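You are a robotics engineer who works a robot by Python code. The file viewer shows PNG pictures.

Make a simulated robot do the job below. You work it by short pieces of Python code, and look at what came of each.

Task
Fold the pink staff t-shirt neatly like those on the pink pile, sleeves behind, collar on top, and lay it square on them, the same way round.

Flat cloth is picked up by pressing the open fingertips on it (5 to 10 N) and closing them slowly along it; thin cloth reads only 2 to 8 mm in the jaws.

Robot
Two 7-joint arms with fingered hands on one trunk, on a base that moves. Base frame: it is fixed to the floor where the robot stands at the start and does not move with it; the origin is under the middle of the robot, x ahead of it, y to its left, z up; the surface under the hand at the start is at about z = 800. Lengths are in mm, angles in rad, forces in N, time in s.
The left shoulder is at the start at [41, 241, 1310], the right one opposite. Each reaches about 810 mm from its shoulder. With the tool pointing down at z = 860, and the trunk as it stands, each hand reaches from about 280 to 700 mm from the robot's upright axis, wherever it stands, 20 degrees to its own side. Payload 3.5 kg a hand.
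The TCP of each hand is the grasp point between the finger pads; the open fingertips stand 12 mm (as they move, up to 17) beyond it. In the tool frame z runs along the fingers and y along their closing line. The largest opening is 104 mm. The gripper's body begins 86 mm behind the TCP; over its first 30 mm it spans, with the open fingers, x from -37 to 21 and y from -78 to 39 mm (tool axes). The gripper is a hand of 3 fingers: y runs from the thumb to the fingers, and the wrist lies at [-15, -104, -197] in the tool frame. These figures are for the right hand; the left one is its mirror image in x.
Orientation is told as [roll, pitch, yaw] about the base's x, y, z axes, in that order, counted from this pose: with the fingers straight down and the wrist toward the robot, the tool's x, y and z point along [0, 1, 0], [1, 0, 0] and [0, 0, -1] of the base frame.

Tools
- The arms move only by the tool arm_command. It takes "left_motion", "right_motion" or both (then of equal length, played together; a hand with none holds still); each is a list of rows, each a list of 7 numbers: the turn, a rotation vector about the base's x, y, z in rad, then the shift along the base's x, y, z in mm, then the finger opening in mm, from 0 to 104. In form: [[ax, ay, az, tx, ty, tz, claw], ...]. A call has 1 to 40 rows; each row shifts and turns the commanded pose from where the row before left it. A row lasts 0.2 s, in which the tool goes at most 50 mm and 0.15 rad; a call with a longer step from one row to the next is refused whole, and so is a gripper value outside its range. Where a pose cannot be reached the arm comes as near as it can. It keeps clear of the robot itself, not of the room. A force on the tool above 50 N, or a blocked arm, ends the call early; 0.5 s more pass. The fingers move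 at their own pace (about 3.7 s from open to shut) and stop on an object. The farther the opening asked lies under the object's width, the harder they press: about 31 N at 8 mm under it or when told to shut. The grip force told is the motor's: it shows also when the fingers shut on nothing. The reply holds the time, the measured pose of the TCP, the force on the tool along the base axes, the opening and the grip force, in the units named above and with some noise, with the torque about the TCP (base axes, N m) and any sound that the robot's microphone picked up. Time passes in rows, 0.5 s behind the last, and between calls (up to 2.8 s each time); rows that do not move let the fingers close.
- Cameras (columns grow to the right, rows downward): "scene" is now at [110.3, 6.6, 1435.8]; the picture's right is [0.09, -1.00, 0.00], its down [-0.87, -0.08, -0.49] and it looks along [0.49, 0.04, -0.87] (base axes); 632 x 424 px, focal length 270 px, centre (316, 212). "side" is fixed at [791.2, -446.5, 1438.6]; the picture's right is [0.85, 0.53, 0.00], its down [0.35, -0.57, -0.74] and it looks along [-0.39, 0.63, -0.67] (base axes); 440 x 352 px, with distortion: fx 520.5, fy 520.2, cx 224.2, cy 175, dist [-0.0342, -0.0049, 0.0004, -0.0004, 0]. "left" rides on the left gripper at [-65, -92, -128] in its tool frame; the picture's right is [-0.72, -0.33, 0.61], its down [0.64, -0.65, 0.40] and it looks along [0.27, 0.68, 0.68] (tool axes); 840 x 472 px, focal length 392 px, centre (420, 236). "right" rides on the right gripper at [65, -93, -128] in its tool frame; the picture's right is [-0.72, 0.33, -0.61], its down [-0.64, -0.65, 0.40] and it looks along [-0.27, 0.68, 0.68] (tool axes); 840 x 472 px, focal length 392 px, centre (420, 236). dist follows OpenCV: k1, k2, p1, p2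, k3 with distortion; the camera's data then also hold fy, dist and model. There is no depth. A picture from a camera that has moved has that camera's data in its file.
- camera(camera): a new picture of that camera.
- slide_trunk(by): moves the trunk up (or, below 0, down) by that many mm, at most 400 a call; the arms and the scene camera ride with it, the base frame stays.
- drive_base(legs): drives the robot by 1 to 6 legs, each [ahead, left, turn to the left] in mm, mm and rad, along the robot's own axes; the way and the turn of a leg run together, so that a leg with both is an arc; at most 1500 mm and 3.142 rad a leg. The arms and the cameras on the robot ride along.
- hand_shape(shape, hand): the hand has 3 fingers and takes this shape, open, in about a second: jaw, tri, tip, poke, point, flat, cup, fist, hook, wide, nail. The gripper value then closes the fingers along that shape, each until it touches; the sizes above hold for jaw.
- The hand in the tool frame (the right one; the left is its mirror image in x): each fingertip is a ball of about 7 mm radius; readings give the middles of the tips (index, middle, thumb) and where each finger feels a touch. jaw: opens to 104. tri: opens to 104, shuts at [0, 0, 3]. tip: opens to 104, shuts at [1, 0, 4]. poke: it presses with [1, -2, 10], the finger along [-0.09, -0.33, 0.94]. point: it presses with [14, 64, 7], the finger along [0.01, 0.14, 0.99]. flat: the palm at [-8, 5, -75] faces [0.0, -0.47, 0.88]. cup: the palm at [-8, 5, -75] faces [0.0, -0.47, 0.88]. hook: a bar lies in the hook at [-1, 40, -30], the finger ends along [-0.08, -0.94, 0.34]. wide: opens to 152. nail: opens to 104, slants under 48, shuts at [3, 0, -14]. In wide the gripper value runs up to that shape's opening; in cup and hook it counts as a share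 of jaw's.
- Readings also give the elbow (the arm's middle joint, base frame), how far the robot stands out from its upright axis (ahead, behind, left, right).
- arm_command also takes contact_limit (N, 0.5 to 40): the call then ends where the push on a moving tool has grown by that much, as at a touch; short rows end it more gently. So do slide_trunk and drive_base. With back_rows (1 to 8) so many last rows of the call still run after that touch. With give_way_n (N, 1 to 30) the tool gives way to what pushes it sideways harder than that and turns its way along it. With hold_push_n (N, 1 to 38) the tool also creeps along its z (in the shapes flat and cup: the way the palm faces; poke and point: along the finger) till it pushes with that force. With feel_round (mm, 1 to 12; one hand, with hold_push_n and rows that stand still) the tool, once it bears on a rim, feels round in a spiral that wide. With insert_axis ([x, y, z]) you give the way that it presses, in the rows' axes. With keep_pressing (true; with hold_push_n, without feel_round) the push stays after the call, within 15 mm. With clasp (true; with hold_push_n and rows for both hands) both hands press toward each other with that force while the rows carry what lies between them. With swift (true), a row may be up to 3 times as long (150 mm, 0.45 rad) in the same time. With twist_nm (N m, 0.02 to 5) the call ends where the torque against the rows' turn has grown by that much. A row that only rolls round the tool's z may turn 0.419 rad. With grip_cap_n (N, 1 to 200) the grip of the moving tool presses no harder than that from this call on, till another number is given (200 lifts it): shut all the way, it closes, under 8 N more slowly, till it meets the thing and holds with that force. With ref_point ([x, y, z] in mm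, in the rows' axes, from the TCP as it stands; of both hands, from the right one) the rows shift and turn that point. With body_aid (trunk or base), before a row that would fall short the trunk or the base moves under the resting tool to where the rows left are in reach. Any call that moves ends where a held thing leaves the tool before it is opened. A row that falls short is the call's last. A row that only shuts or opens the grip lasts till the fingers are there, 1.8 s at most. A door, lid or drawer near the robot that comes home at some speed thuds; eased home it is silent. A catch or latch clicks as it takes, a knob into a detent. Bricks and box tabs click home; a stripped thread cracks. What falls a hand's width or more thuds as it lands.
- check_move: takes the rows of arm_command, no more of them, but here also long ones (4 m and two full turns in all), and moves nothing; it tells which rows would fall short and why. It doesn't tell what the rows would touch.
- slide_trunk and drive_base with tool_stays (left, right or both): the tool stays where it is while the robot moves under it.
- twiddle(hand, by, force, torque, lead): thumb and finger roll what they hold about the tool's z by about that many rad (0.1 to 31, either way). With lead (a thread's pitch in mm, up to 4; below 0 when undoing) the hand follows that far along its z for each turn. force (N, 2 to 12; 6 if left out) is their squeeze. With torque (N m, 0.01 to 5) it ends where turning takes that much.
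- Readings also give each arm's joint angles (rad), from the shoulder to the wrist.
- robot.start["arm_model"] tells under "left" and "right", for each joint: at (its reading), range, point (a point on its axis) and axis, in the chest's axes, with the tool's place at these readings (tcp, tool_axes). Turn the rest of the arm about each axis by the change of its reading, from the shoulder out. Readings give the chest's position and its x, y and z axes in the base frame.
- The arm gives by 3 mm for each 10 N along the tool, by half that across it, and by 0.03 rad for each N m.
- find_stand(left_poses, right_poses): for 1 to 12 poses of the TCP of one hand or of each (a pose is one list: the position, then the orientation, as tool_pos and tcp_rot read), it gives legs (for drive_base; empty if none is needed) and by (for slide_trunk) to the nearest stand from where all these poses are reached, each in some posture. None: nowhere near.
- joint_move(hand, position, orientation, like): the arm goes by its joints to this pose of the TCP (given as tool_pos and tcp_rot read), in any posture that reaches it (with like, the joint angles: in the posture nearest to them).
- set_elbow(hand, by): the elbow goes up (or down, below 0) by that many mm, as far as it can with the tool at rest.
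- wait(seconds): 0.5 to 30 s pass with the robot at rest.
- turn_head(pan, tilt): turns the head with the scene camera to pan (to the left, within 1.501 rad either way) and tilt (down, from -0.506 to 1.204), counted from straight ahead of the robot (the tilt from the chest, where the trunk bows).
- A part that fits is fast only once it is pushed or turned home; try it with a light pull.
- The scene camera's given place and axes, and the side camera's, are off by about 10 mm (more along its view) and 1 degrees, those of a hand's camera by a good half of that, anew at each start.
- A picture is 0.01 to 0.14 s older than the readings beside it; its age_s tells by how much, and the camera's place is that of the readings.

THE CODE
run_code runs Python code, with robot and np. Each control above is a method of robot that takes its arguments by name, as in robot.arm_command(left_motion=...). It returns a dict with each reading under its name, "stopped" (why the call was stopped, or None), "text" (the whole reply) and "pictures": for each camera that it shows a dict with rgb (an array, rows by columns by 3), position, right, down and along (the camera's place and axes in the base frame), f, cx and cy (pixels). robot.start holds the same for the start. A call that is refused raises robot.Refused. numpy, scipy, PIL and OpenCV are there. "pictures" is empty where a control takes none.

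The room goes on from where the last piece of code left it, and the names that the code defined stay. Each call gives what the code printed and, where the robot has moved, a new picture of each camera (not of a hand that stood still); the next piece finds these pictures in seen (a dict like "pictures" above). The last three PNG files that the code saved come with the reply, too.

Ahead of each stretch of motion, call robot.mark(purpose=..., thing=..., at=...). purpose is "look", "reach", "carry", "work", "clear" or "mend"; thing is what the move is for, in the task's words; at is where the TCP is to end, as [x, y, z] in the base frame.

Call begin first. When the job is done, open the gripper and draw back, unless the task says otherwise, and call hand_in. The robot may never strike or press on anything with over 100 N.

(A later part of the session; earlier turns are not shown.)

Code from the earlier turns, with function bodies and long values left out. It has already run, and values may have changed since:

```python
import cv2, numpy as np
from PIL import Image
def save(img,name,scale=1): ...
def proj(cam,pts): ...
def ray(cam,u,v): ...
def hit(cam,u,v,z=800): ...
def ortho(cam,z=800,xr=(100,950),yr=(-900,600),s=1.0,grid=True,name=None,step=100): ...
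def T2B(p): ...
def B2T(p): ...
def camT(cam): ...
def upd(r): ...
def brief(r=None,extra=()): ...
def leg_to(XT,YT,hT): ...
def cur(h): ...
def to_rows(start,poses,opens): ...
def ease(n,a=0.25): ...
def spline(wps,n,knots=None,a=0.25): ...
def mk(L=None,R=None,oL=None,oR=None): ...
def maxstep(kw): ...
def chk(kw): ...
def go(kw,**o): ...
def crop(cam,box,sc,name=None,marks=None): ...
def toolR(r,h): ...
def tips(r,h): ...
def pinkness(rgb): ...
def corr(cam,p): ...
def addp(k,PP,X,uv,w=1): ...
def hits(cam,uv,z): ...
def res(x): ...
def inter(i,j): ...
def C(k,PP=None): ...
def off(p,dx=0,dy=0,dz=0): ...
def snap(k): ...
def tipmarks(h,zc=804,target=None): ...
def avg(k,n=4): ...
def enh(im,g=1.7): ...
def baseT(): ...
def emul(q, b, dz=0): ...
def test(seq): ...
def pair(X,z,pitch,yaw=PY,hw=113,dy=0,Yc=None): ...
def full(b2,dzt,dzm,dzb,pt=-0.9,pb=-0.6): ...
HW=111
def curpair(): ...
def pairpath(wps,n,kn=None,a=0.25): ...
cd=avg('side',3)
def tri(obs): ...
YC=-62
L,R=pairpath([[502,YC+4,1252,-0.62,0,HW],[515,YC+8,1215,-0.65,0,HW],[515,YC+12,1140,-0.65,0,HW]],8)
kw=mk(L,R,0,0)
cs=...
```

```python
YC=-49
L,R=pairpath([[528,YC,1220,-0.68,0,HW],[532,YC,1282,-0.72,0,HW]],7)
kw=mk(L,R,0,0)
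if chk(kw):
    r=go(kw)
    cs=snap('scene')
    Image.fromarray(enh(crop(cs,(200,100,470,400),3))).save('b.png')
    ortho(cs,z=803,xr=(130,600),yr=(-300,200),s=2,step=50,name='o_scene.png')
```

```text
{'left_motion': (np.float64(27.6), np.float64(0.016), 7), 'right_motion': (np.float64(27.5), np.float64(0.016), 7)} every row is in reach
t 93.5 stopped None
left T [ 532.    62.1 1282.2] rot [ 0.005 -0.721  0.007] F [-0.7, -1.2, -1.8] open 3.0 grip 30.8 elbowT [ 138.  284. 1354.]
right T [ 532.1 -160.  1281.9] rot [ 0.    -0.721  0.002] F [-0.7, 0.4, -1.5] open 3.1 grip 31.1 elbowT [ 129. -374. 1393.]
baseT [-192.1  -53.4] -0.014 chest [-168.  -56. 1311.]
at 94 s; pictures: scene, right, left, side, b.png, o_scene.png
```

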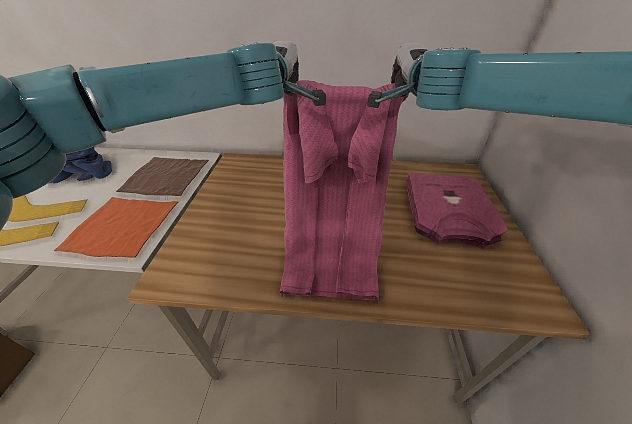

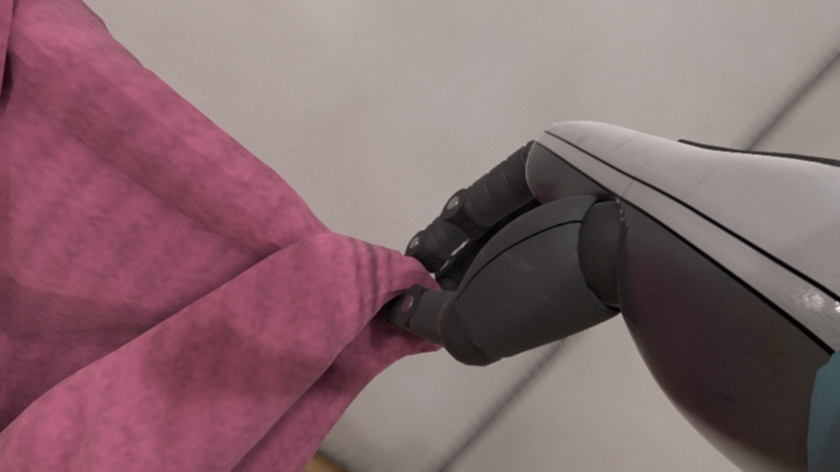

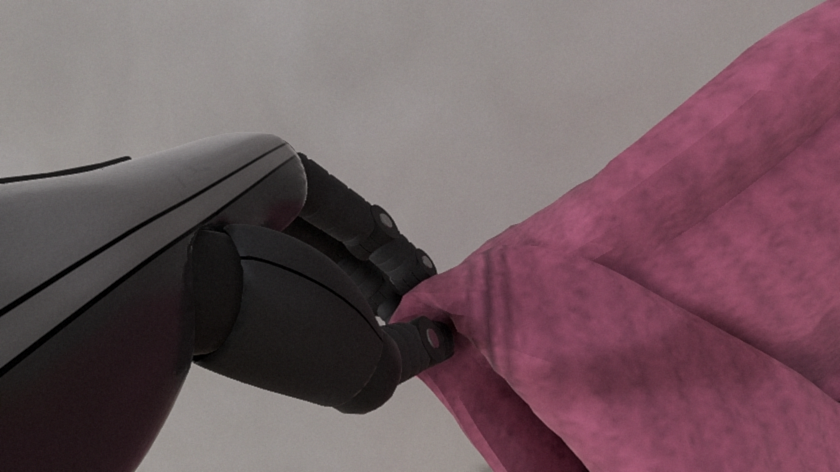

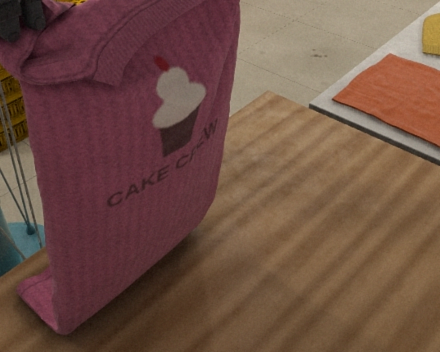

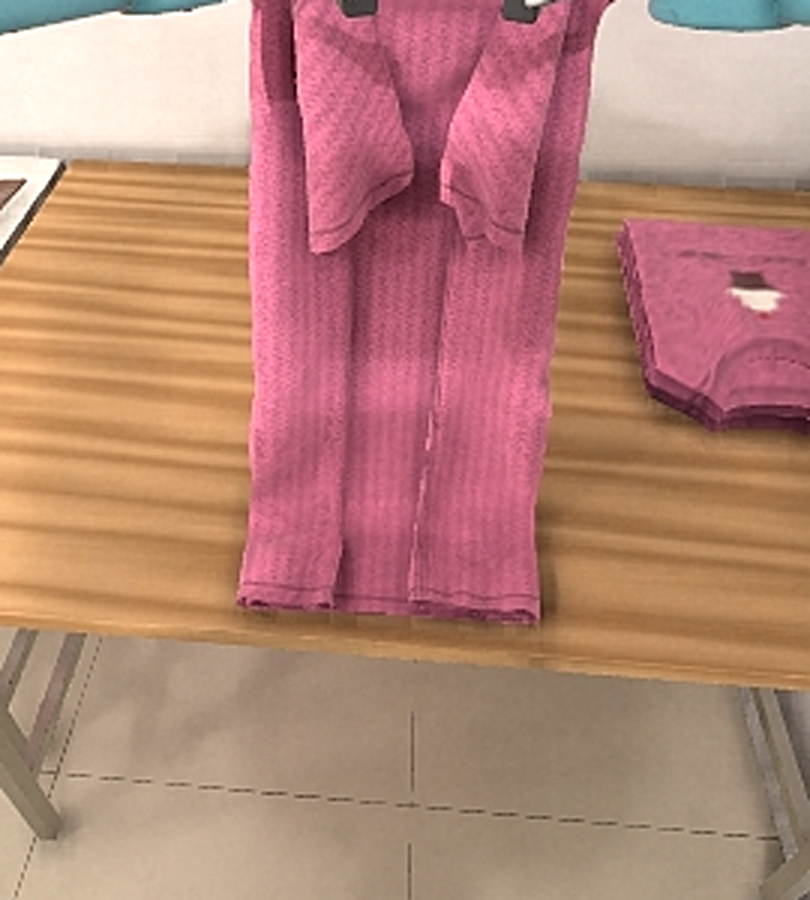

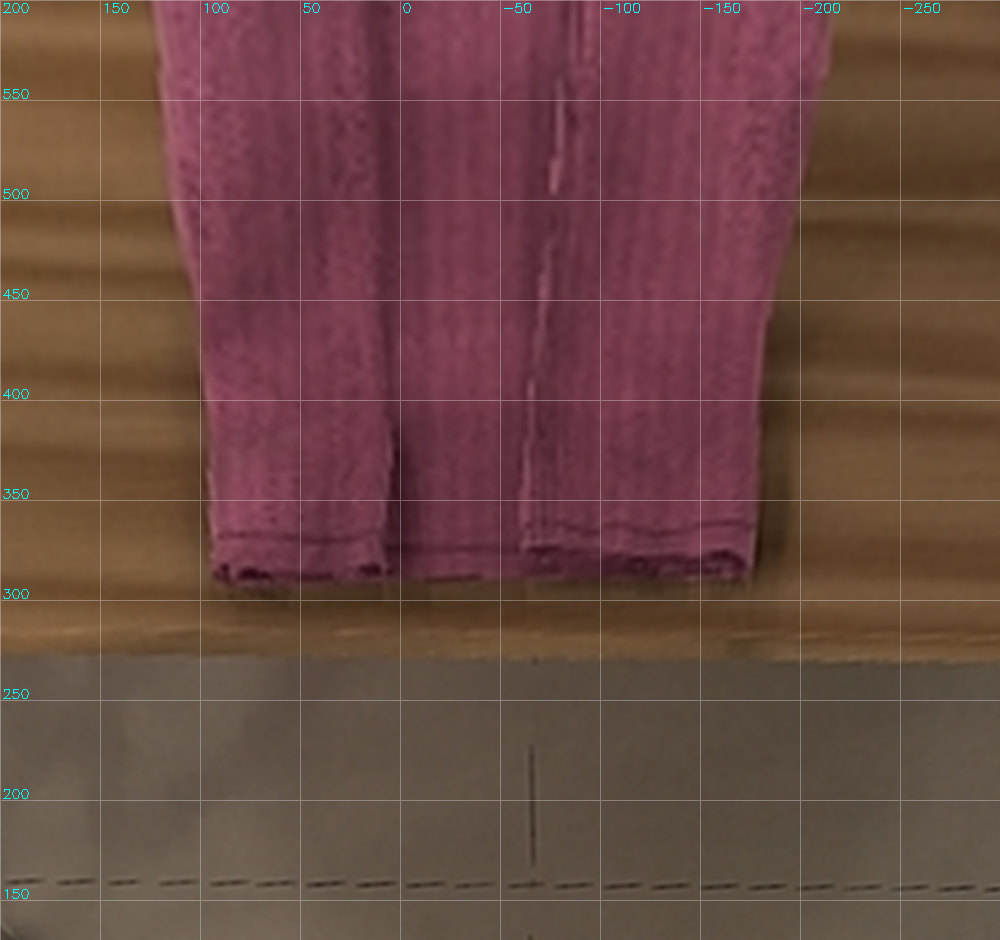

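```python
def hitX(cam,u,v,X):
    r=ray(cam,u,v); t=(X-cam['position'][0])/r[0]; return cam['position']+t*r
print(cs['position'],cs['along'])
for X in (490,510,530):
    print(X,[np.round(hitX(cs,*uv,X)) for uv in ((305,184),(337,160),(372,182),(348,165))])
print(np.round(proj(cs,[cur('left')[:3],cur('right')[:3]])))
b=baseT()
for X in (545,560,580,600):
    print(X,test([(*pair(X,1150,-0.8,0,Yc=-45),b,0),(*pair(X,1060,-0.8,0,Yc=-45),b,0)])[:300])
```

```text
[ -64.80930854  -36.96006813 1465.09658063] [ 0.7460612   0.05873415 -0.66328198]
490 [array([ 490.,   34., 1065.]), array([ 490.,  -43., 1137.]), array([ 490., -132., 1080.]), array([ 490.,  -69., 1125.])]
510 [array([ 510.,   37., 1050.]), array([ 510.,  -43., 1126.]), array([ 510., -135., 1066.]), array([ 510.,  -71., 1113.])]
530 [array([ 530.,   40., 1036.]), array([ 530.,  -43., 1114.]), array([ 530., -138., 1052.]), array([ 530.,  -72., 1101.])]
[[291.  88.]
 [397.  91.]]
545 every row is in reach
560 every row is in reach
580 every row is in reach
600 every row is in reach
at 95 s; pictures: scene, side
```

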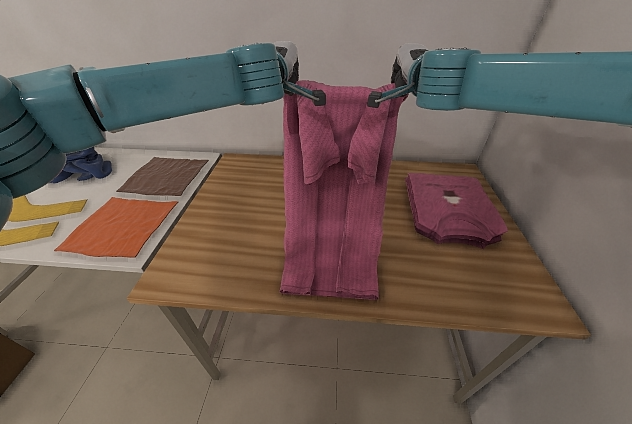

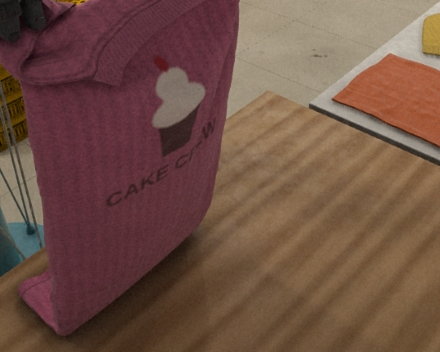

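```python
YC=-43
L,R=pairpath([[570,YC,1190,-0.78,0,HW],[596,YC,1090,-0.8,0,HW],[570,YC,1020,-0.78,0,HW],[480,YC,928,-0.7,0,HW],[410,YC,868,-0.62,0,HW],[367,YC,842,-0.6,0,HW]],22)
kw=mk(L,R,0,0)
if chk(kw):
    robot.mark(purpose='work',thing='pink staff t-shirt',at=list(T2B(R[-1][:3])))
    r=go(kw); print(r['stands out'])
    cs=snap('scene')
    ortho(cs,z=815,xr=(200,750),yr=(-300,220),s=2,step=50,name='o_scene.png')
    Image.fromarray(enh(crop(snap('side'),(0,120,300,352),4))).save('a.png')
```

```text
{'left_motion': (np.float64(35.0), np.float64(0.03), 22), 'right_motion': (np.float64(35.0), np.float64(0.03), 22)} every row is in reach
t 100.2 stopped None
left T [366.8  68.4 841.9] rot [-0.003 -0.6   -0.007] F [0.1, -1.4, -0.3] open 3.0 grip 30.9 elbowT [  66.  283. 1116.]
right T [ 367.1 -153.9  842.7] rot [-0.004 -0.602  0.   ] F [0.1, 1.0, -0.3] open 3.1 grip 30.7 elbowT [  92. -354. 1141.]
baseT [-192.1  -53.4] -0.014 chest [-169.  -56. 1311.]
[590.0, 240.0, 410.0, 370.0]
at 101 s; pictures: scene, right, left, side, o_scene.png, a.png
```

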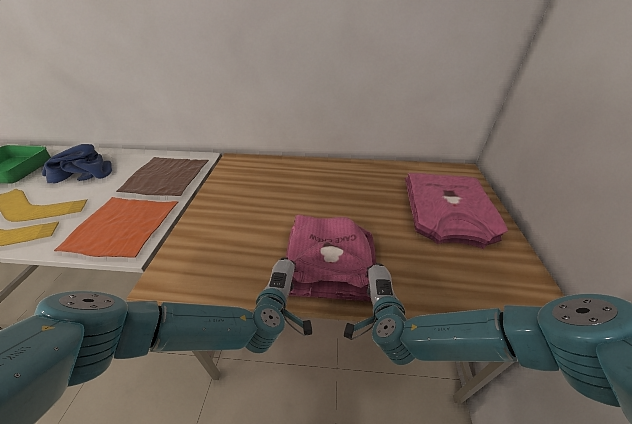

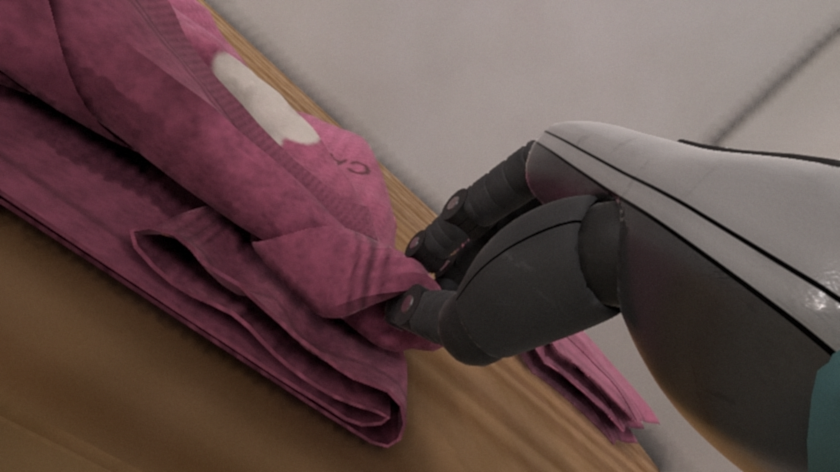

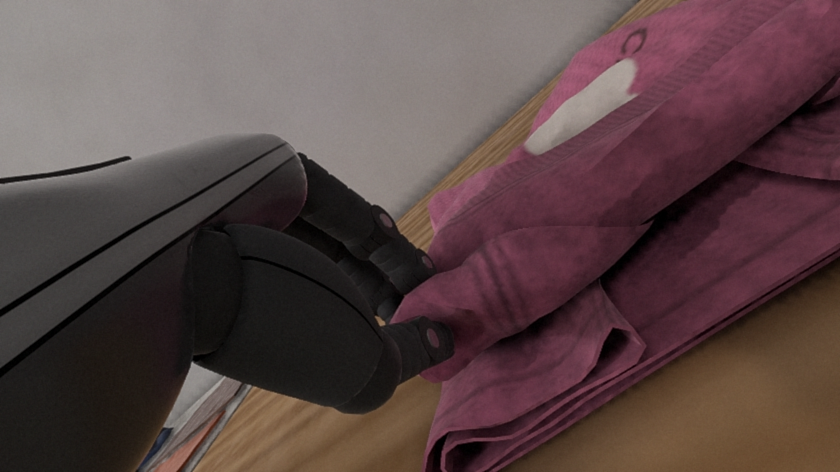

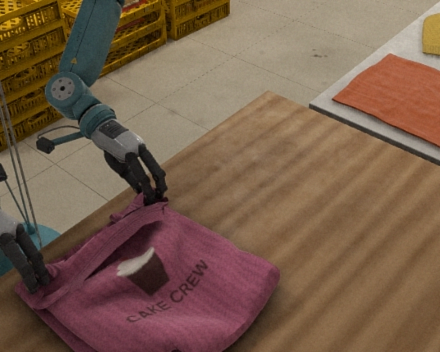

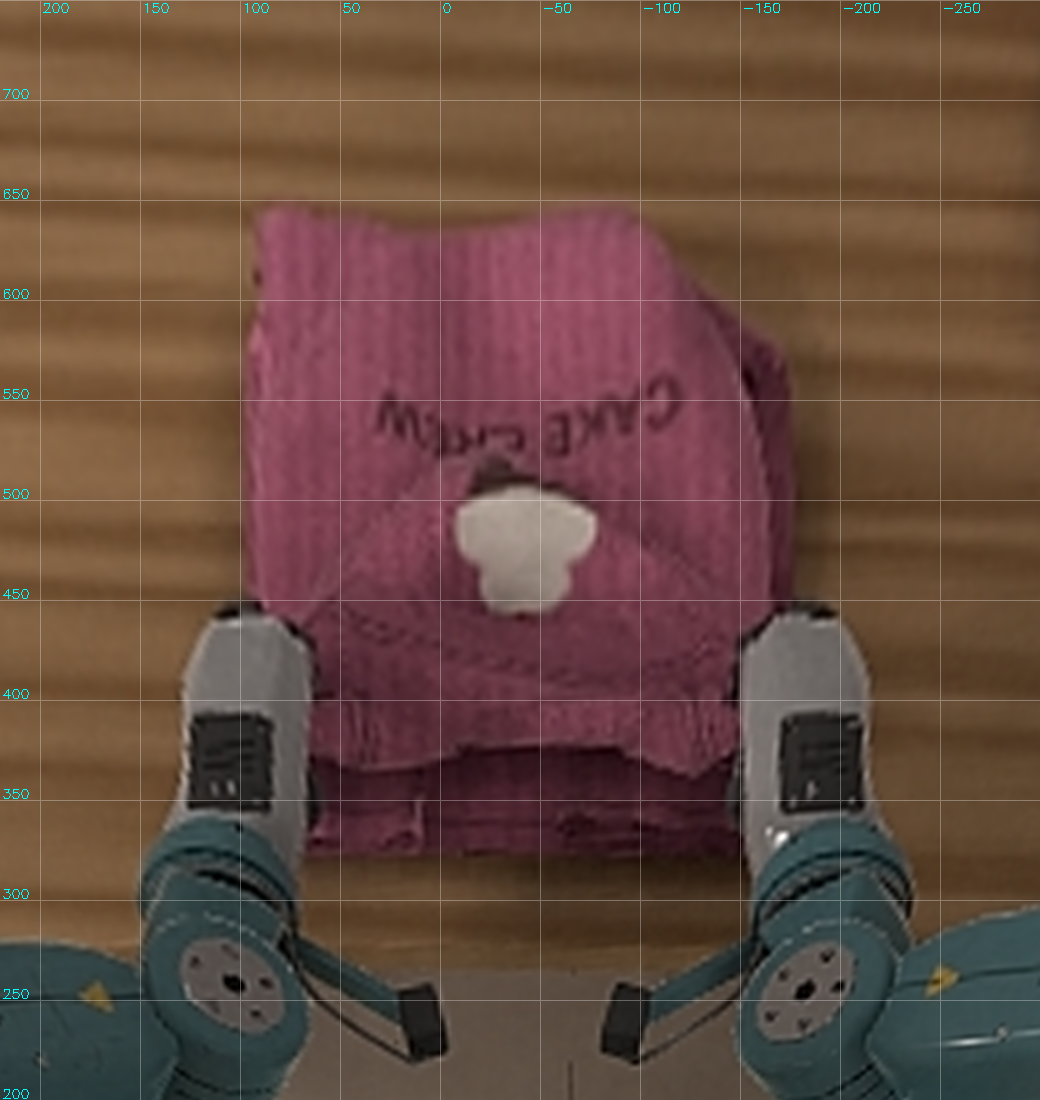

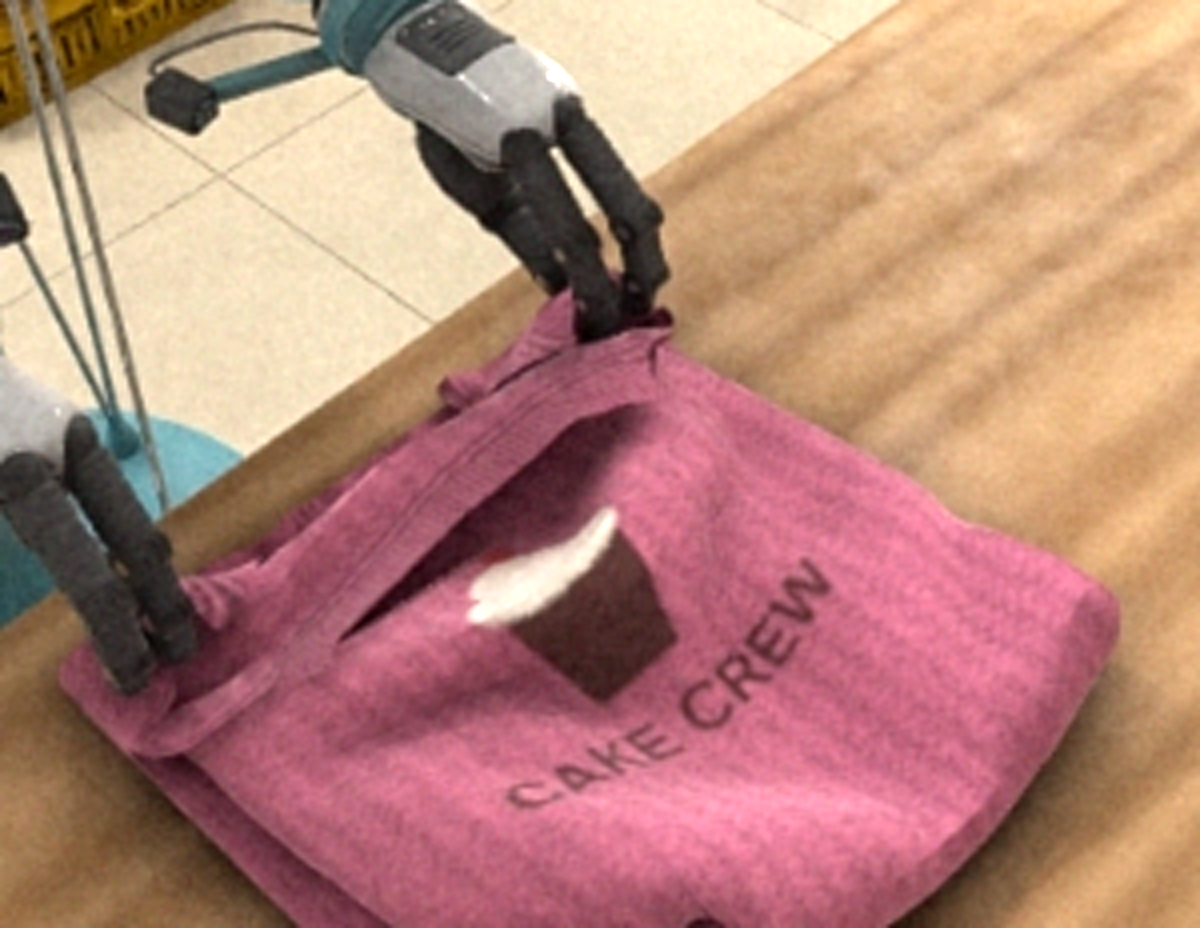

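```python
P14=dict(seen)
L,R=pairpath([[420,YC,905,-0.62,0,HW],[505,YC,1020,-0.7,0,HW+1],[555,YC,1140,-0.75,0,HW+1],[570,YC,1225,-0.78,0,HW+1]],14)
kw=mk(L,R,0,0)
if chk(kw):
    robot.mark(purpose='mend',thing='pink staff t-shirt',at=list(T2B(R[-1][:3])))
    r=go(kw)
    cs=snap('scene')
    Image.fromarray(enh(crop(cs,(250,80,430,320),4.5))).save('b.png')
    Image.fromarray(enh(crop(snap('side'),(0,0,330,352),3))).save('a.png')
```

```text
{'left_motion': (np.float64(42.0), np.float64(0.026), 14), 'right_motion': (np.float64(42.0), np.float64(0.026), 14)} every row is in reach
t 108.0 stopped None
left T [ 570.9   68.6 1225.4] rot [ 0.002 -0.782  0.003] F [-0.5, -0.6, -1.7] open 3.0 grip 30.9 elbowT [ 147.  267. 1305.]
right T [ 570.  -154.7 1224.9] rot [-0.003 -0.78   0.005] F [-0.8, 0.5, -0.9] open 3.1 grip 31.2 elbowT [ 145. -346. 1339.]
baseT [-192.2  -53.3] -0.014 chest [-169.  -56. 1311.]
at 109 s; pictures: scene, right, left, side, b.png, a.png
```

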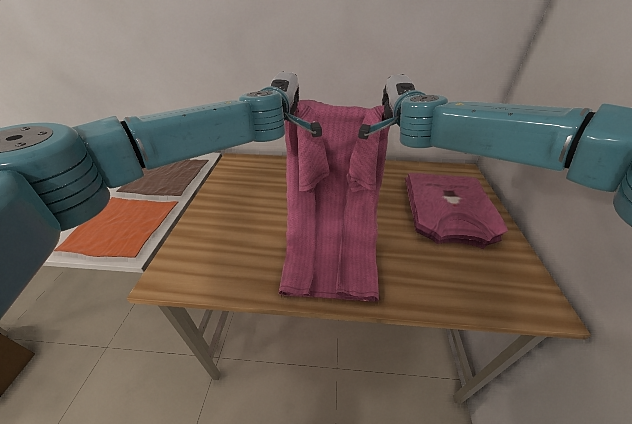

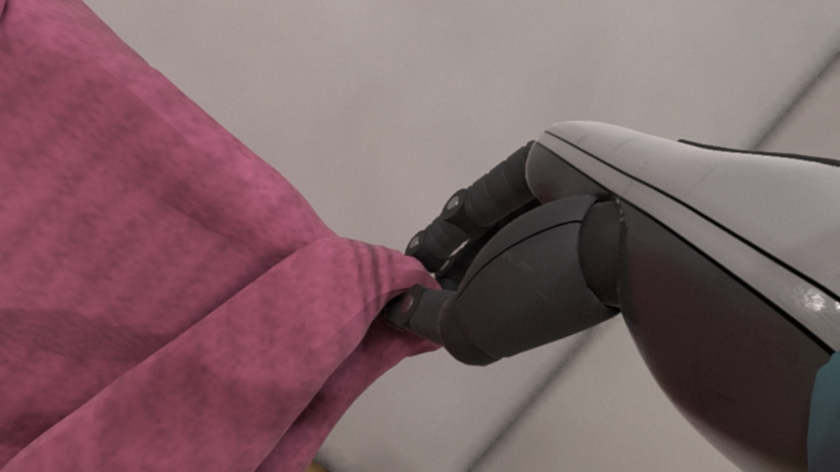

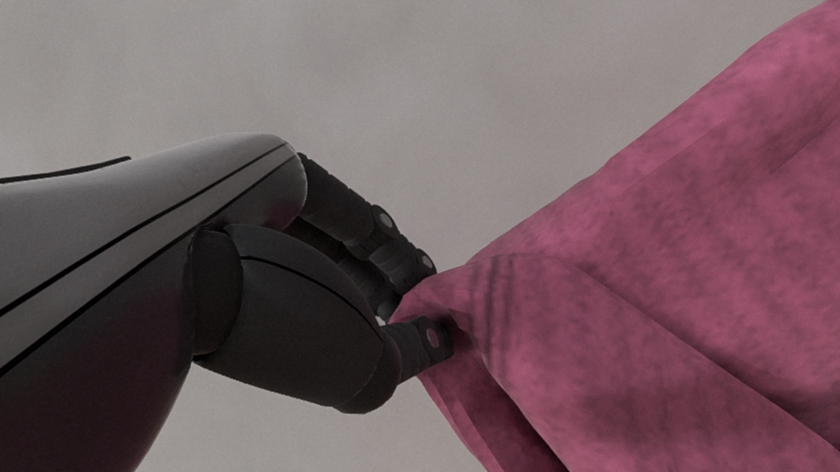

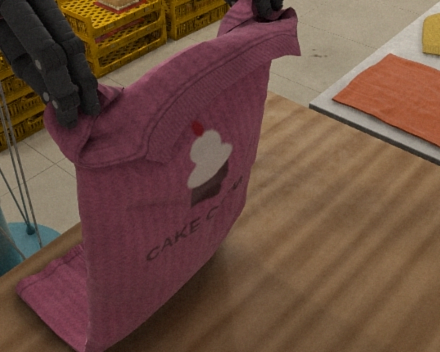

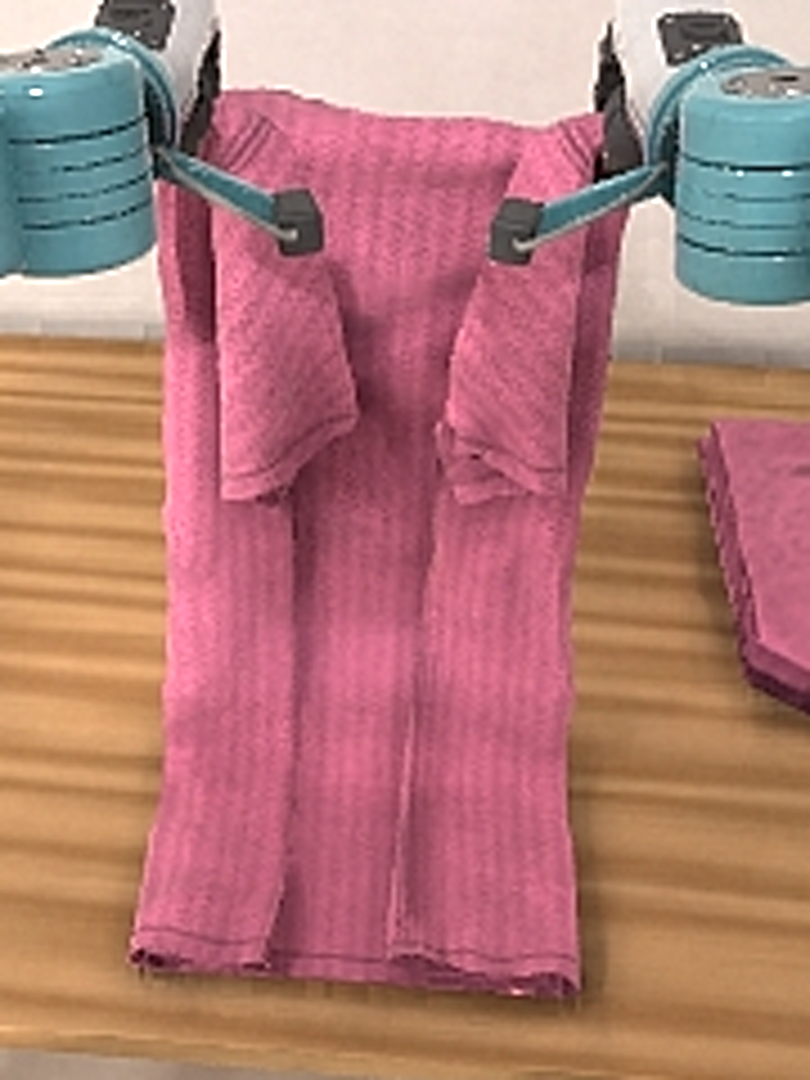

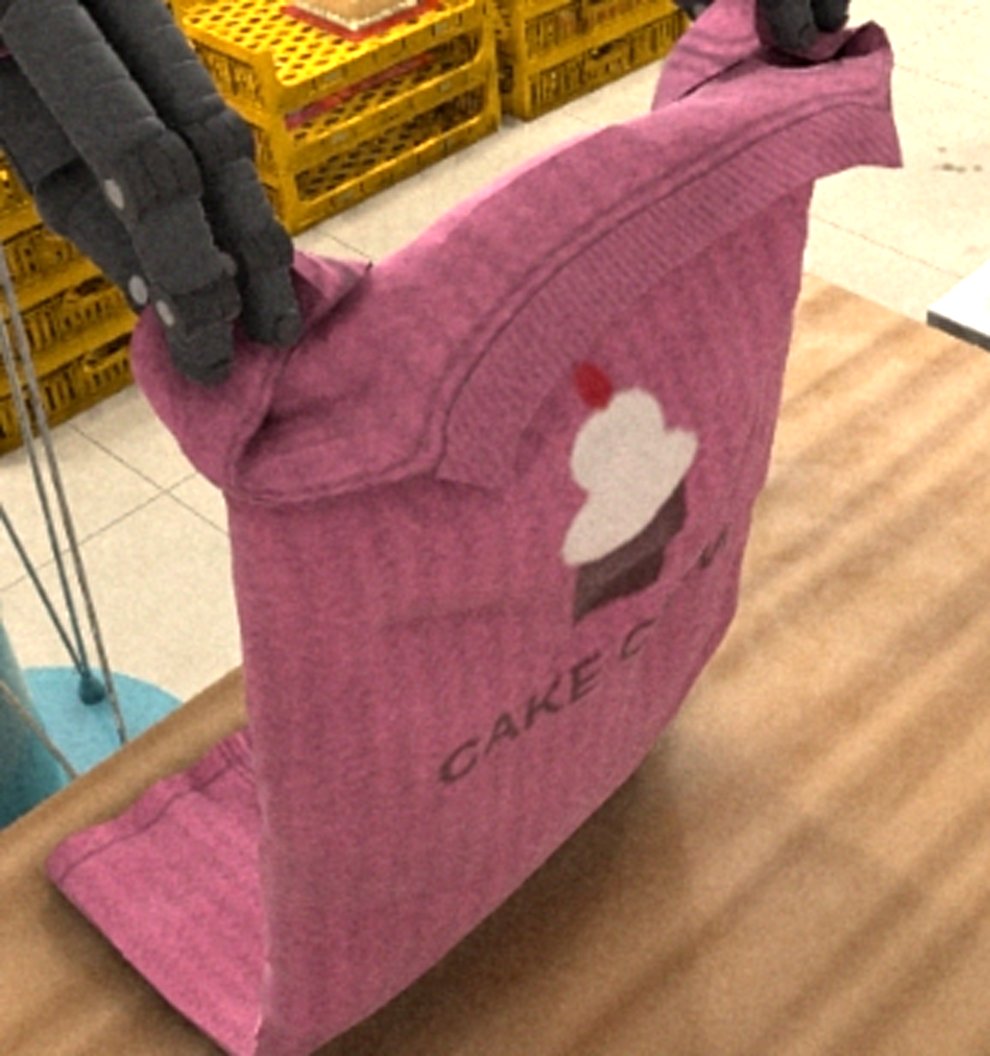

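```python
pts=((605,1215,-0.78),(715,1112,-0.8),(790,1015,-0.8),(715,1055,-0.78),(630,1070,-0.75),(565,1012,-0.7),(480,930,-0.62),(410,868,-0.58),(372,842,-0.55))
for bx in (30,50,70):
    b=(bx,-53,-0.014)
    print(bx,test([(*pair(570,1225,-0.78,0,Yc=YC),b,0)]+[(*pair(X,z,p,0,Yc=YC),b,0) for X,z,p in pts]+[(*pair(372,845,0.1,0,Yc=YC),b,0),(*pair(270,840,0.1,0,Yc=YC),b,0)])[:600])
```

```text
30 every row is in reach
50 right hand would fall short: row 12 (row 12: the arm would meet the robot's body; short by 6.0 mm and 0.0 rad; the last pose is in reach with the trunk moved by 50.0 mm; with body_aid the robot looks for a place from which the rows are in reach)
70 left hand would fall short: row 12 (row 12: the arm would meet the robot's body; short by 6.0 mm and 0.0 rad; the last pose is in reach with the trunk moved by 50.0 mm; with body_aid the robot looks for a place from which the rows are in reach) | right hand would fall short: row 12 (row 12: the arm would meet the robot's body; short by 27.0 mm and 0.0 rad; the last pose is in reach with the trunk moved by 50.0 mm; with body_aid the robot looks for a place from which the rows are in reach)
at 112 s; pictures: scene, side
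```

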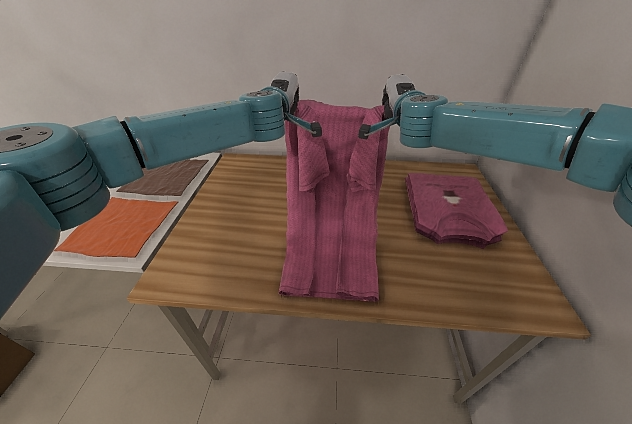

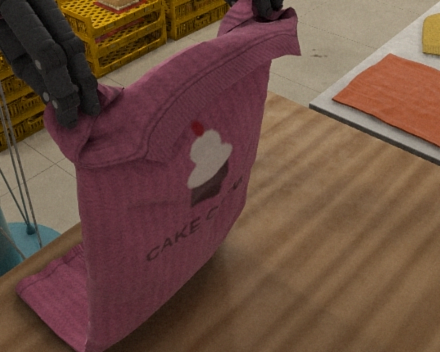

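```python
robot.mark(purpose='mend',thing='pink staff t-shirt',at=list(T2B([790,YC-111,1015])))
r=upd(robot.drive_base(legs=[leg_to(30,-50,-0.014)],tool_stays='both')); brief(); print(r['stands out'])
if r['stopped'] is None:
    L,R=pairpath([[615,YC,1205,-0.78,0,HW+1],[715,YC,1112,-0.8,0,HW+1],[792,YC,1018,-0.8,0,HW+1]],12)
    kw=mk(L,R,0,0)
    if chk(kw):
        r=go(kw)
        cs=snap('scene')
        Image.fromarray(enh(crop(cs,(220,130,470,424),4))).save('b.png')
        ortho(cs,z=806,xr=(250,850),yr=(-300,220),s=1.8,step=50,name='o_scene.png')
```

```text
t 118.0 stopped None
left T [ 567.3   72.4 1224.5] rot [ 0.002 -0.784  0.01 ] F [-0.2, -0.8, -1.2] open 3.0 grip 31.4 elbowT [ 321.  363. 1304.]
right T [ 568.3 -151.1 1224.5] rot [-0.004 -0.78   0.01 ] F [-0.1, 0.3, -1.3] open 3.1 grip 31.3 elbowT [ 330. -435. 1368.]
baseT [ 30.4 -51.8] -0.014 chest [  51.  -52. 1312.]
[560.0, 240.0, 480.0, 450.0]
{'left_motion': (np.float64(34.6), np.float64(0.008), 12), 'right_motion': (np.float64(34.6), np.float64(0.007), 12)} every row is in reach
t 121.2 stopped None
left T [ 791.6   69.2 1017.6] rot [ 0.    -0.798  0.001] F [-0.3, -0.8, -0.6] open 3.0 grip 30.7 elbowT [ 353.  207. 1195.]
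right T [ 792.  -154.8 1018.1] rot [-0.002 -0.799  0.   ] F [-1.5, 0.2, -1.3] open 3.1 grip 31.2 elbowT [ 354. -278. 1209.]
baseT [ 30.5 -51.8] -0.014 chest [  52.  -52. 1312.]
at 122 s; pictures: scene, right, left, side, b.png, o_scene.png
```

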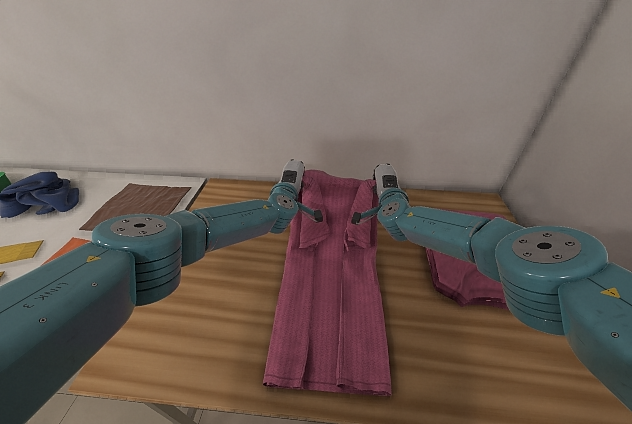

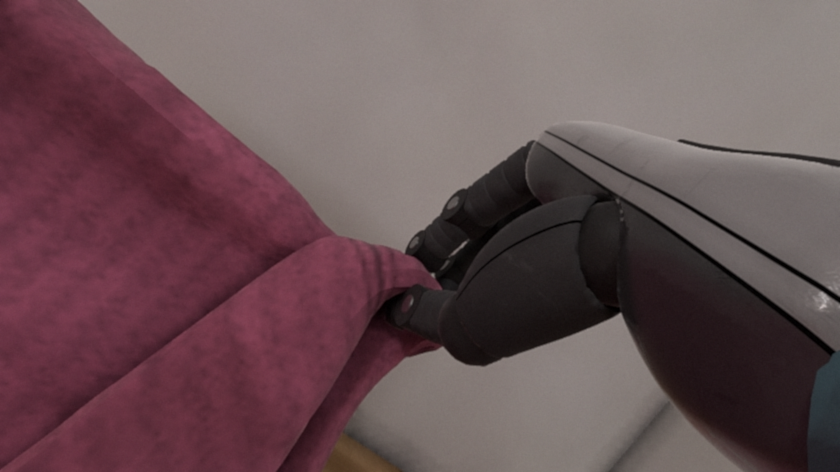

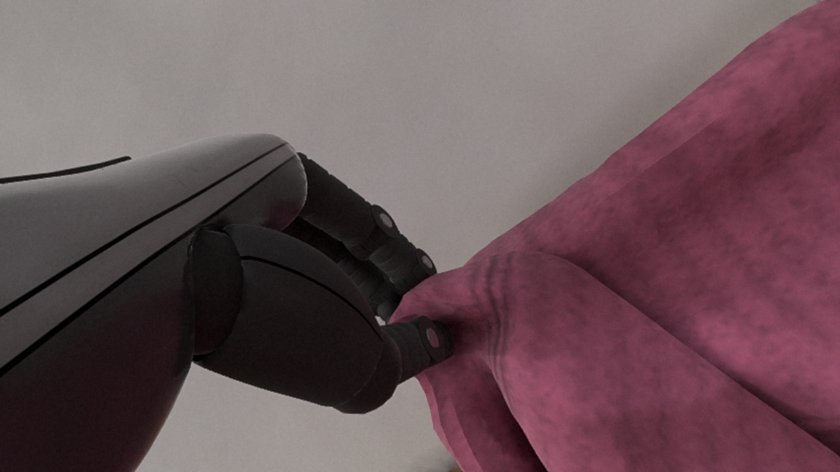

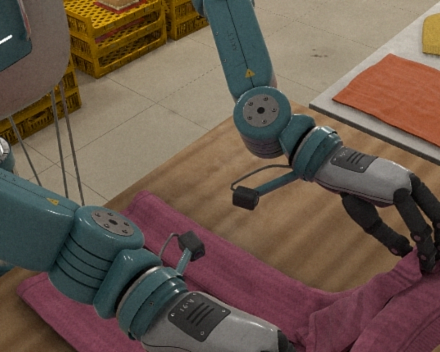

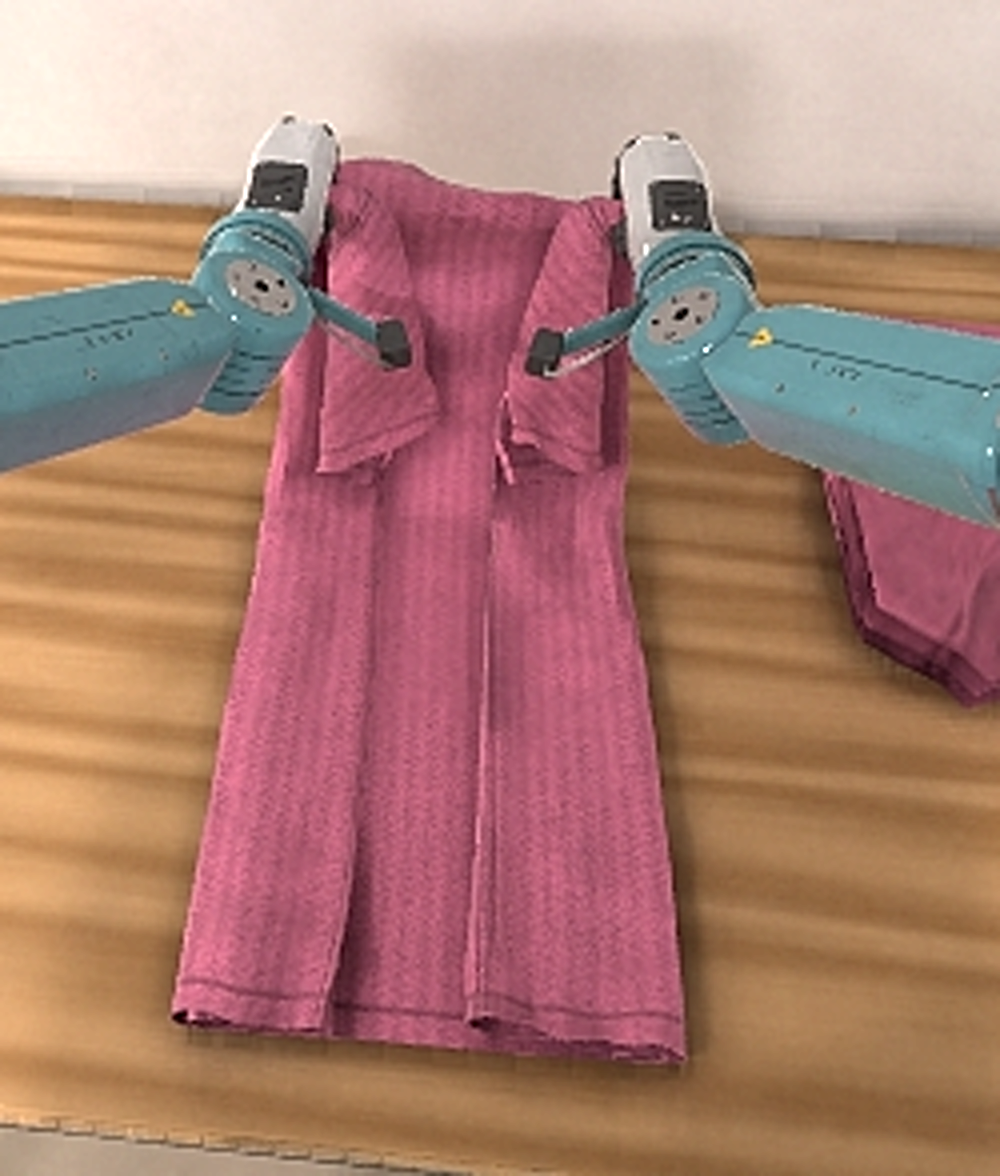

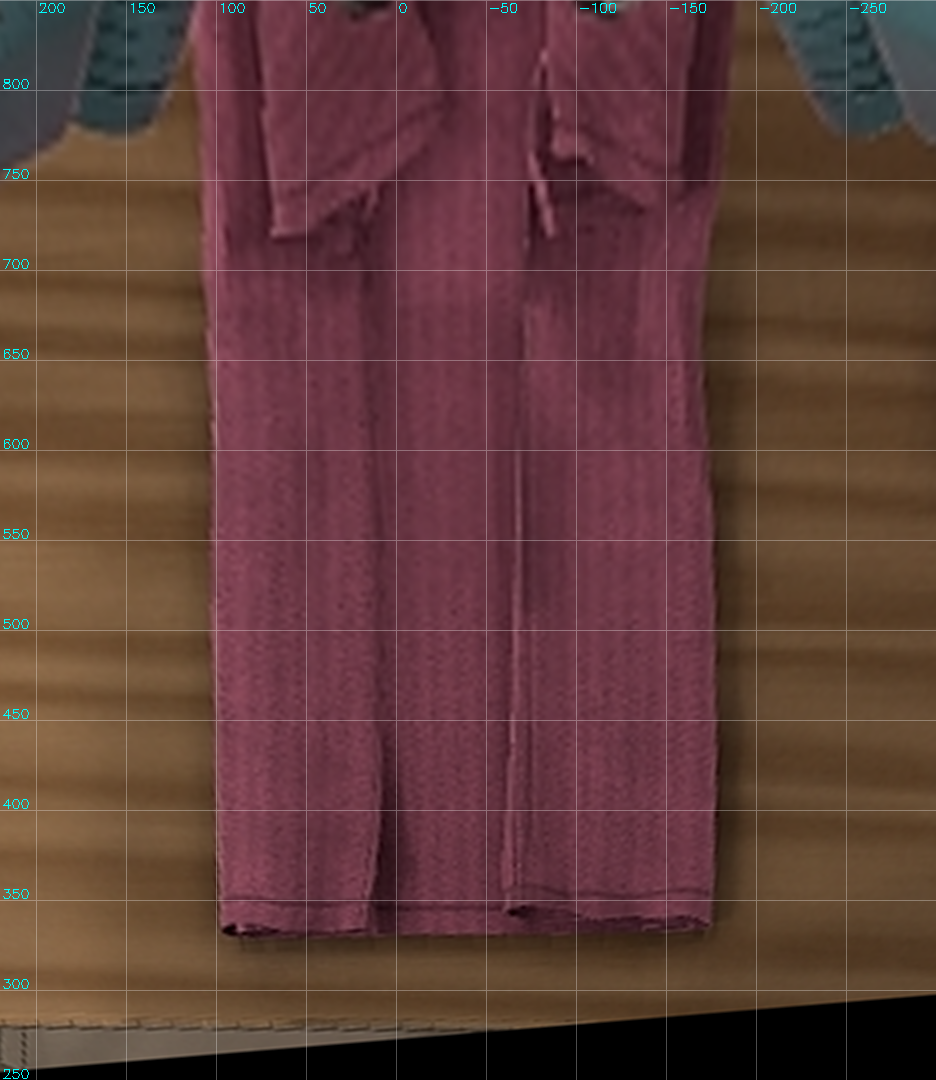

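```python
YC=-39
L,R=pairpath([[725,-41,1058,-0.78,0,HW+1],[650,YC,1076,-0.75,0,HW+1],[580,YC,1028,-0.7,0,HW+1],[495,YC,945,-0.62,0,HW+1],[425,YC,876,-0.58,0,HW+1],[388,YC,843,-0.55,0,HW+1]],20)
kw=mk(L,R,0,0)
if chk(kw):
    robot.mark(purpose='work',thing='pink staff t-shirt',at=list(T2B(R[-1][:3])))
    r=go(kw); print(r['stands out'])
    cs=snap('scene')
    ortho(cs,z=818,xr=(250,750),yr=(-300,220),s=2,step=50,name='o_scene.png')
    Image.fromarray(enh(crop(snap('side'),(0,120,330,352),4))).save('a.png')
```

```text
{'left_motion': (np.float64(35.6), np.float64(0.023), 20), 'right_motion': (np.float64(35.6), np.float64(0.023), 20)} every row is in reach
t 126.0 stopped None
left T [388.6  72.6 843.3] rot [-0.002 -0.55  -0.004] F [0.4, -1.2, 0.0] open 2.4 grip 30.8 elbowT [ 238.  327. 1099.]
right T [ 388.3 -150.7  843.3] rot [ 0.002 -0.553  0.001] F [0.2, 1.2, 0.6] open 3.0 grip 30.8 elbowT [ 250. -404. 1095.]
baseT [ 30.5 -51.8] -0.014 chest [  51.  -52. 1313.]
[390.0, 240.0, 450.0, 420.0]
at 126 s; pictures: scene, right, left, side, o_scene.png, a.png
```

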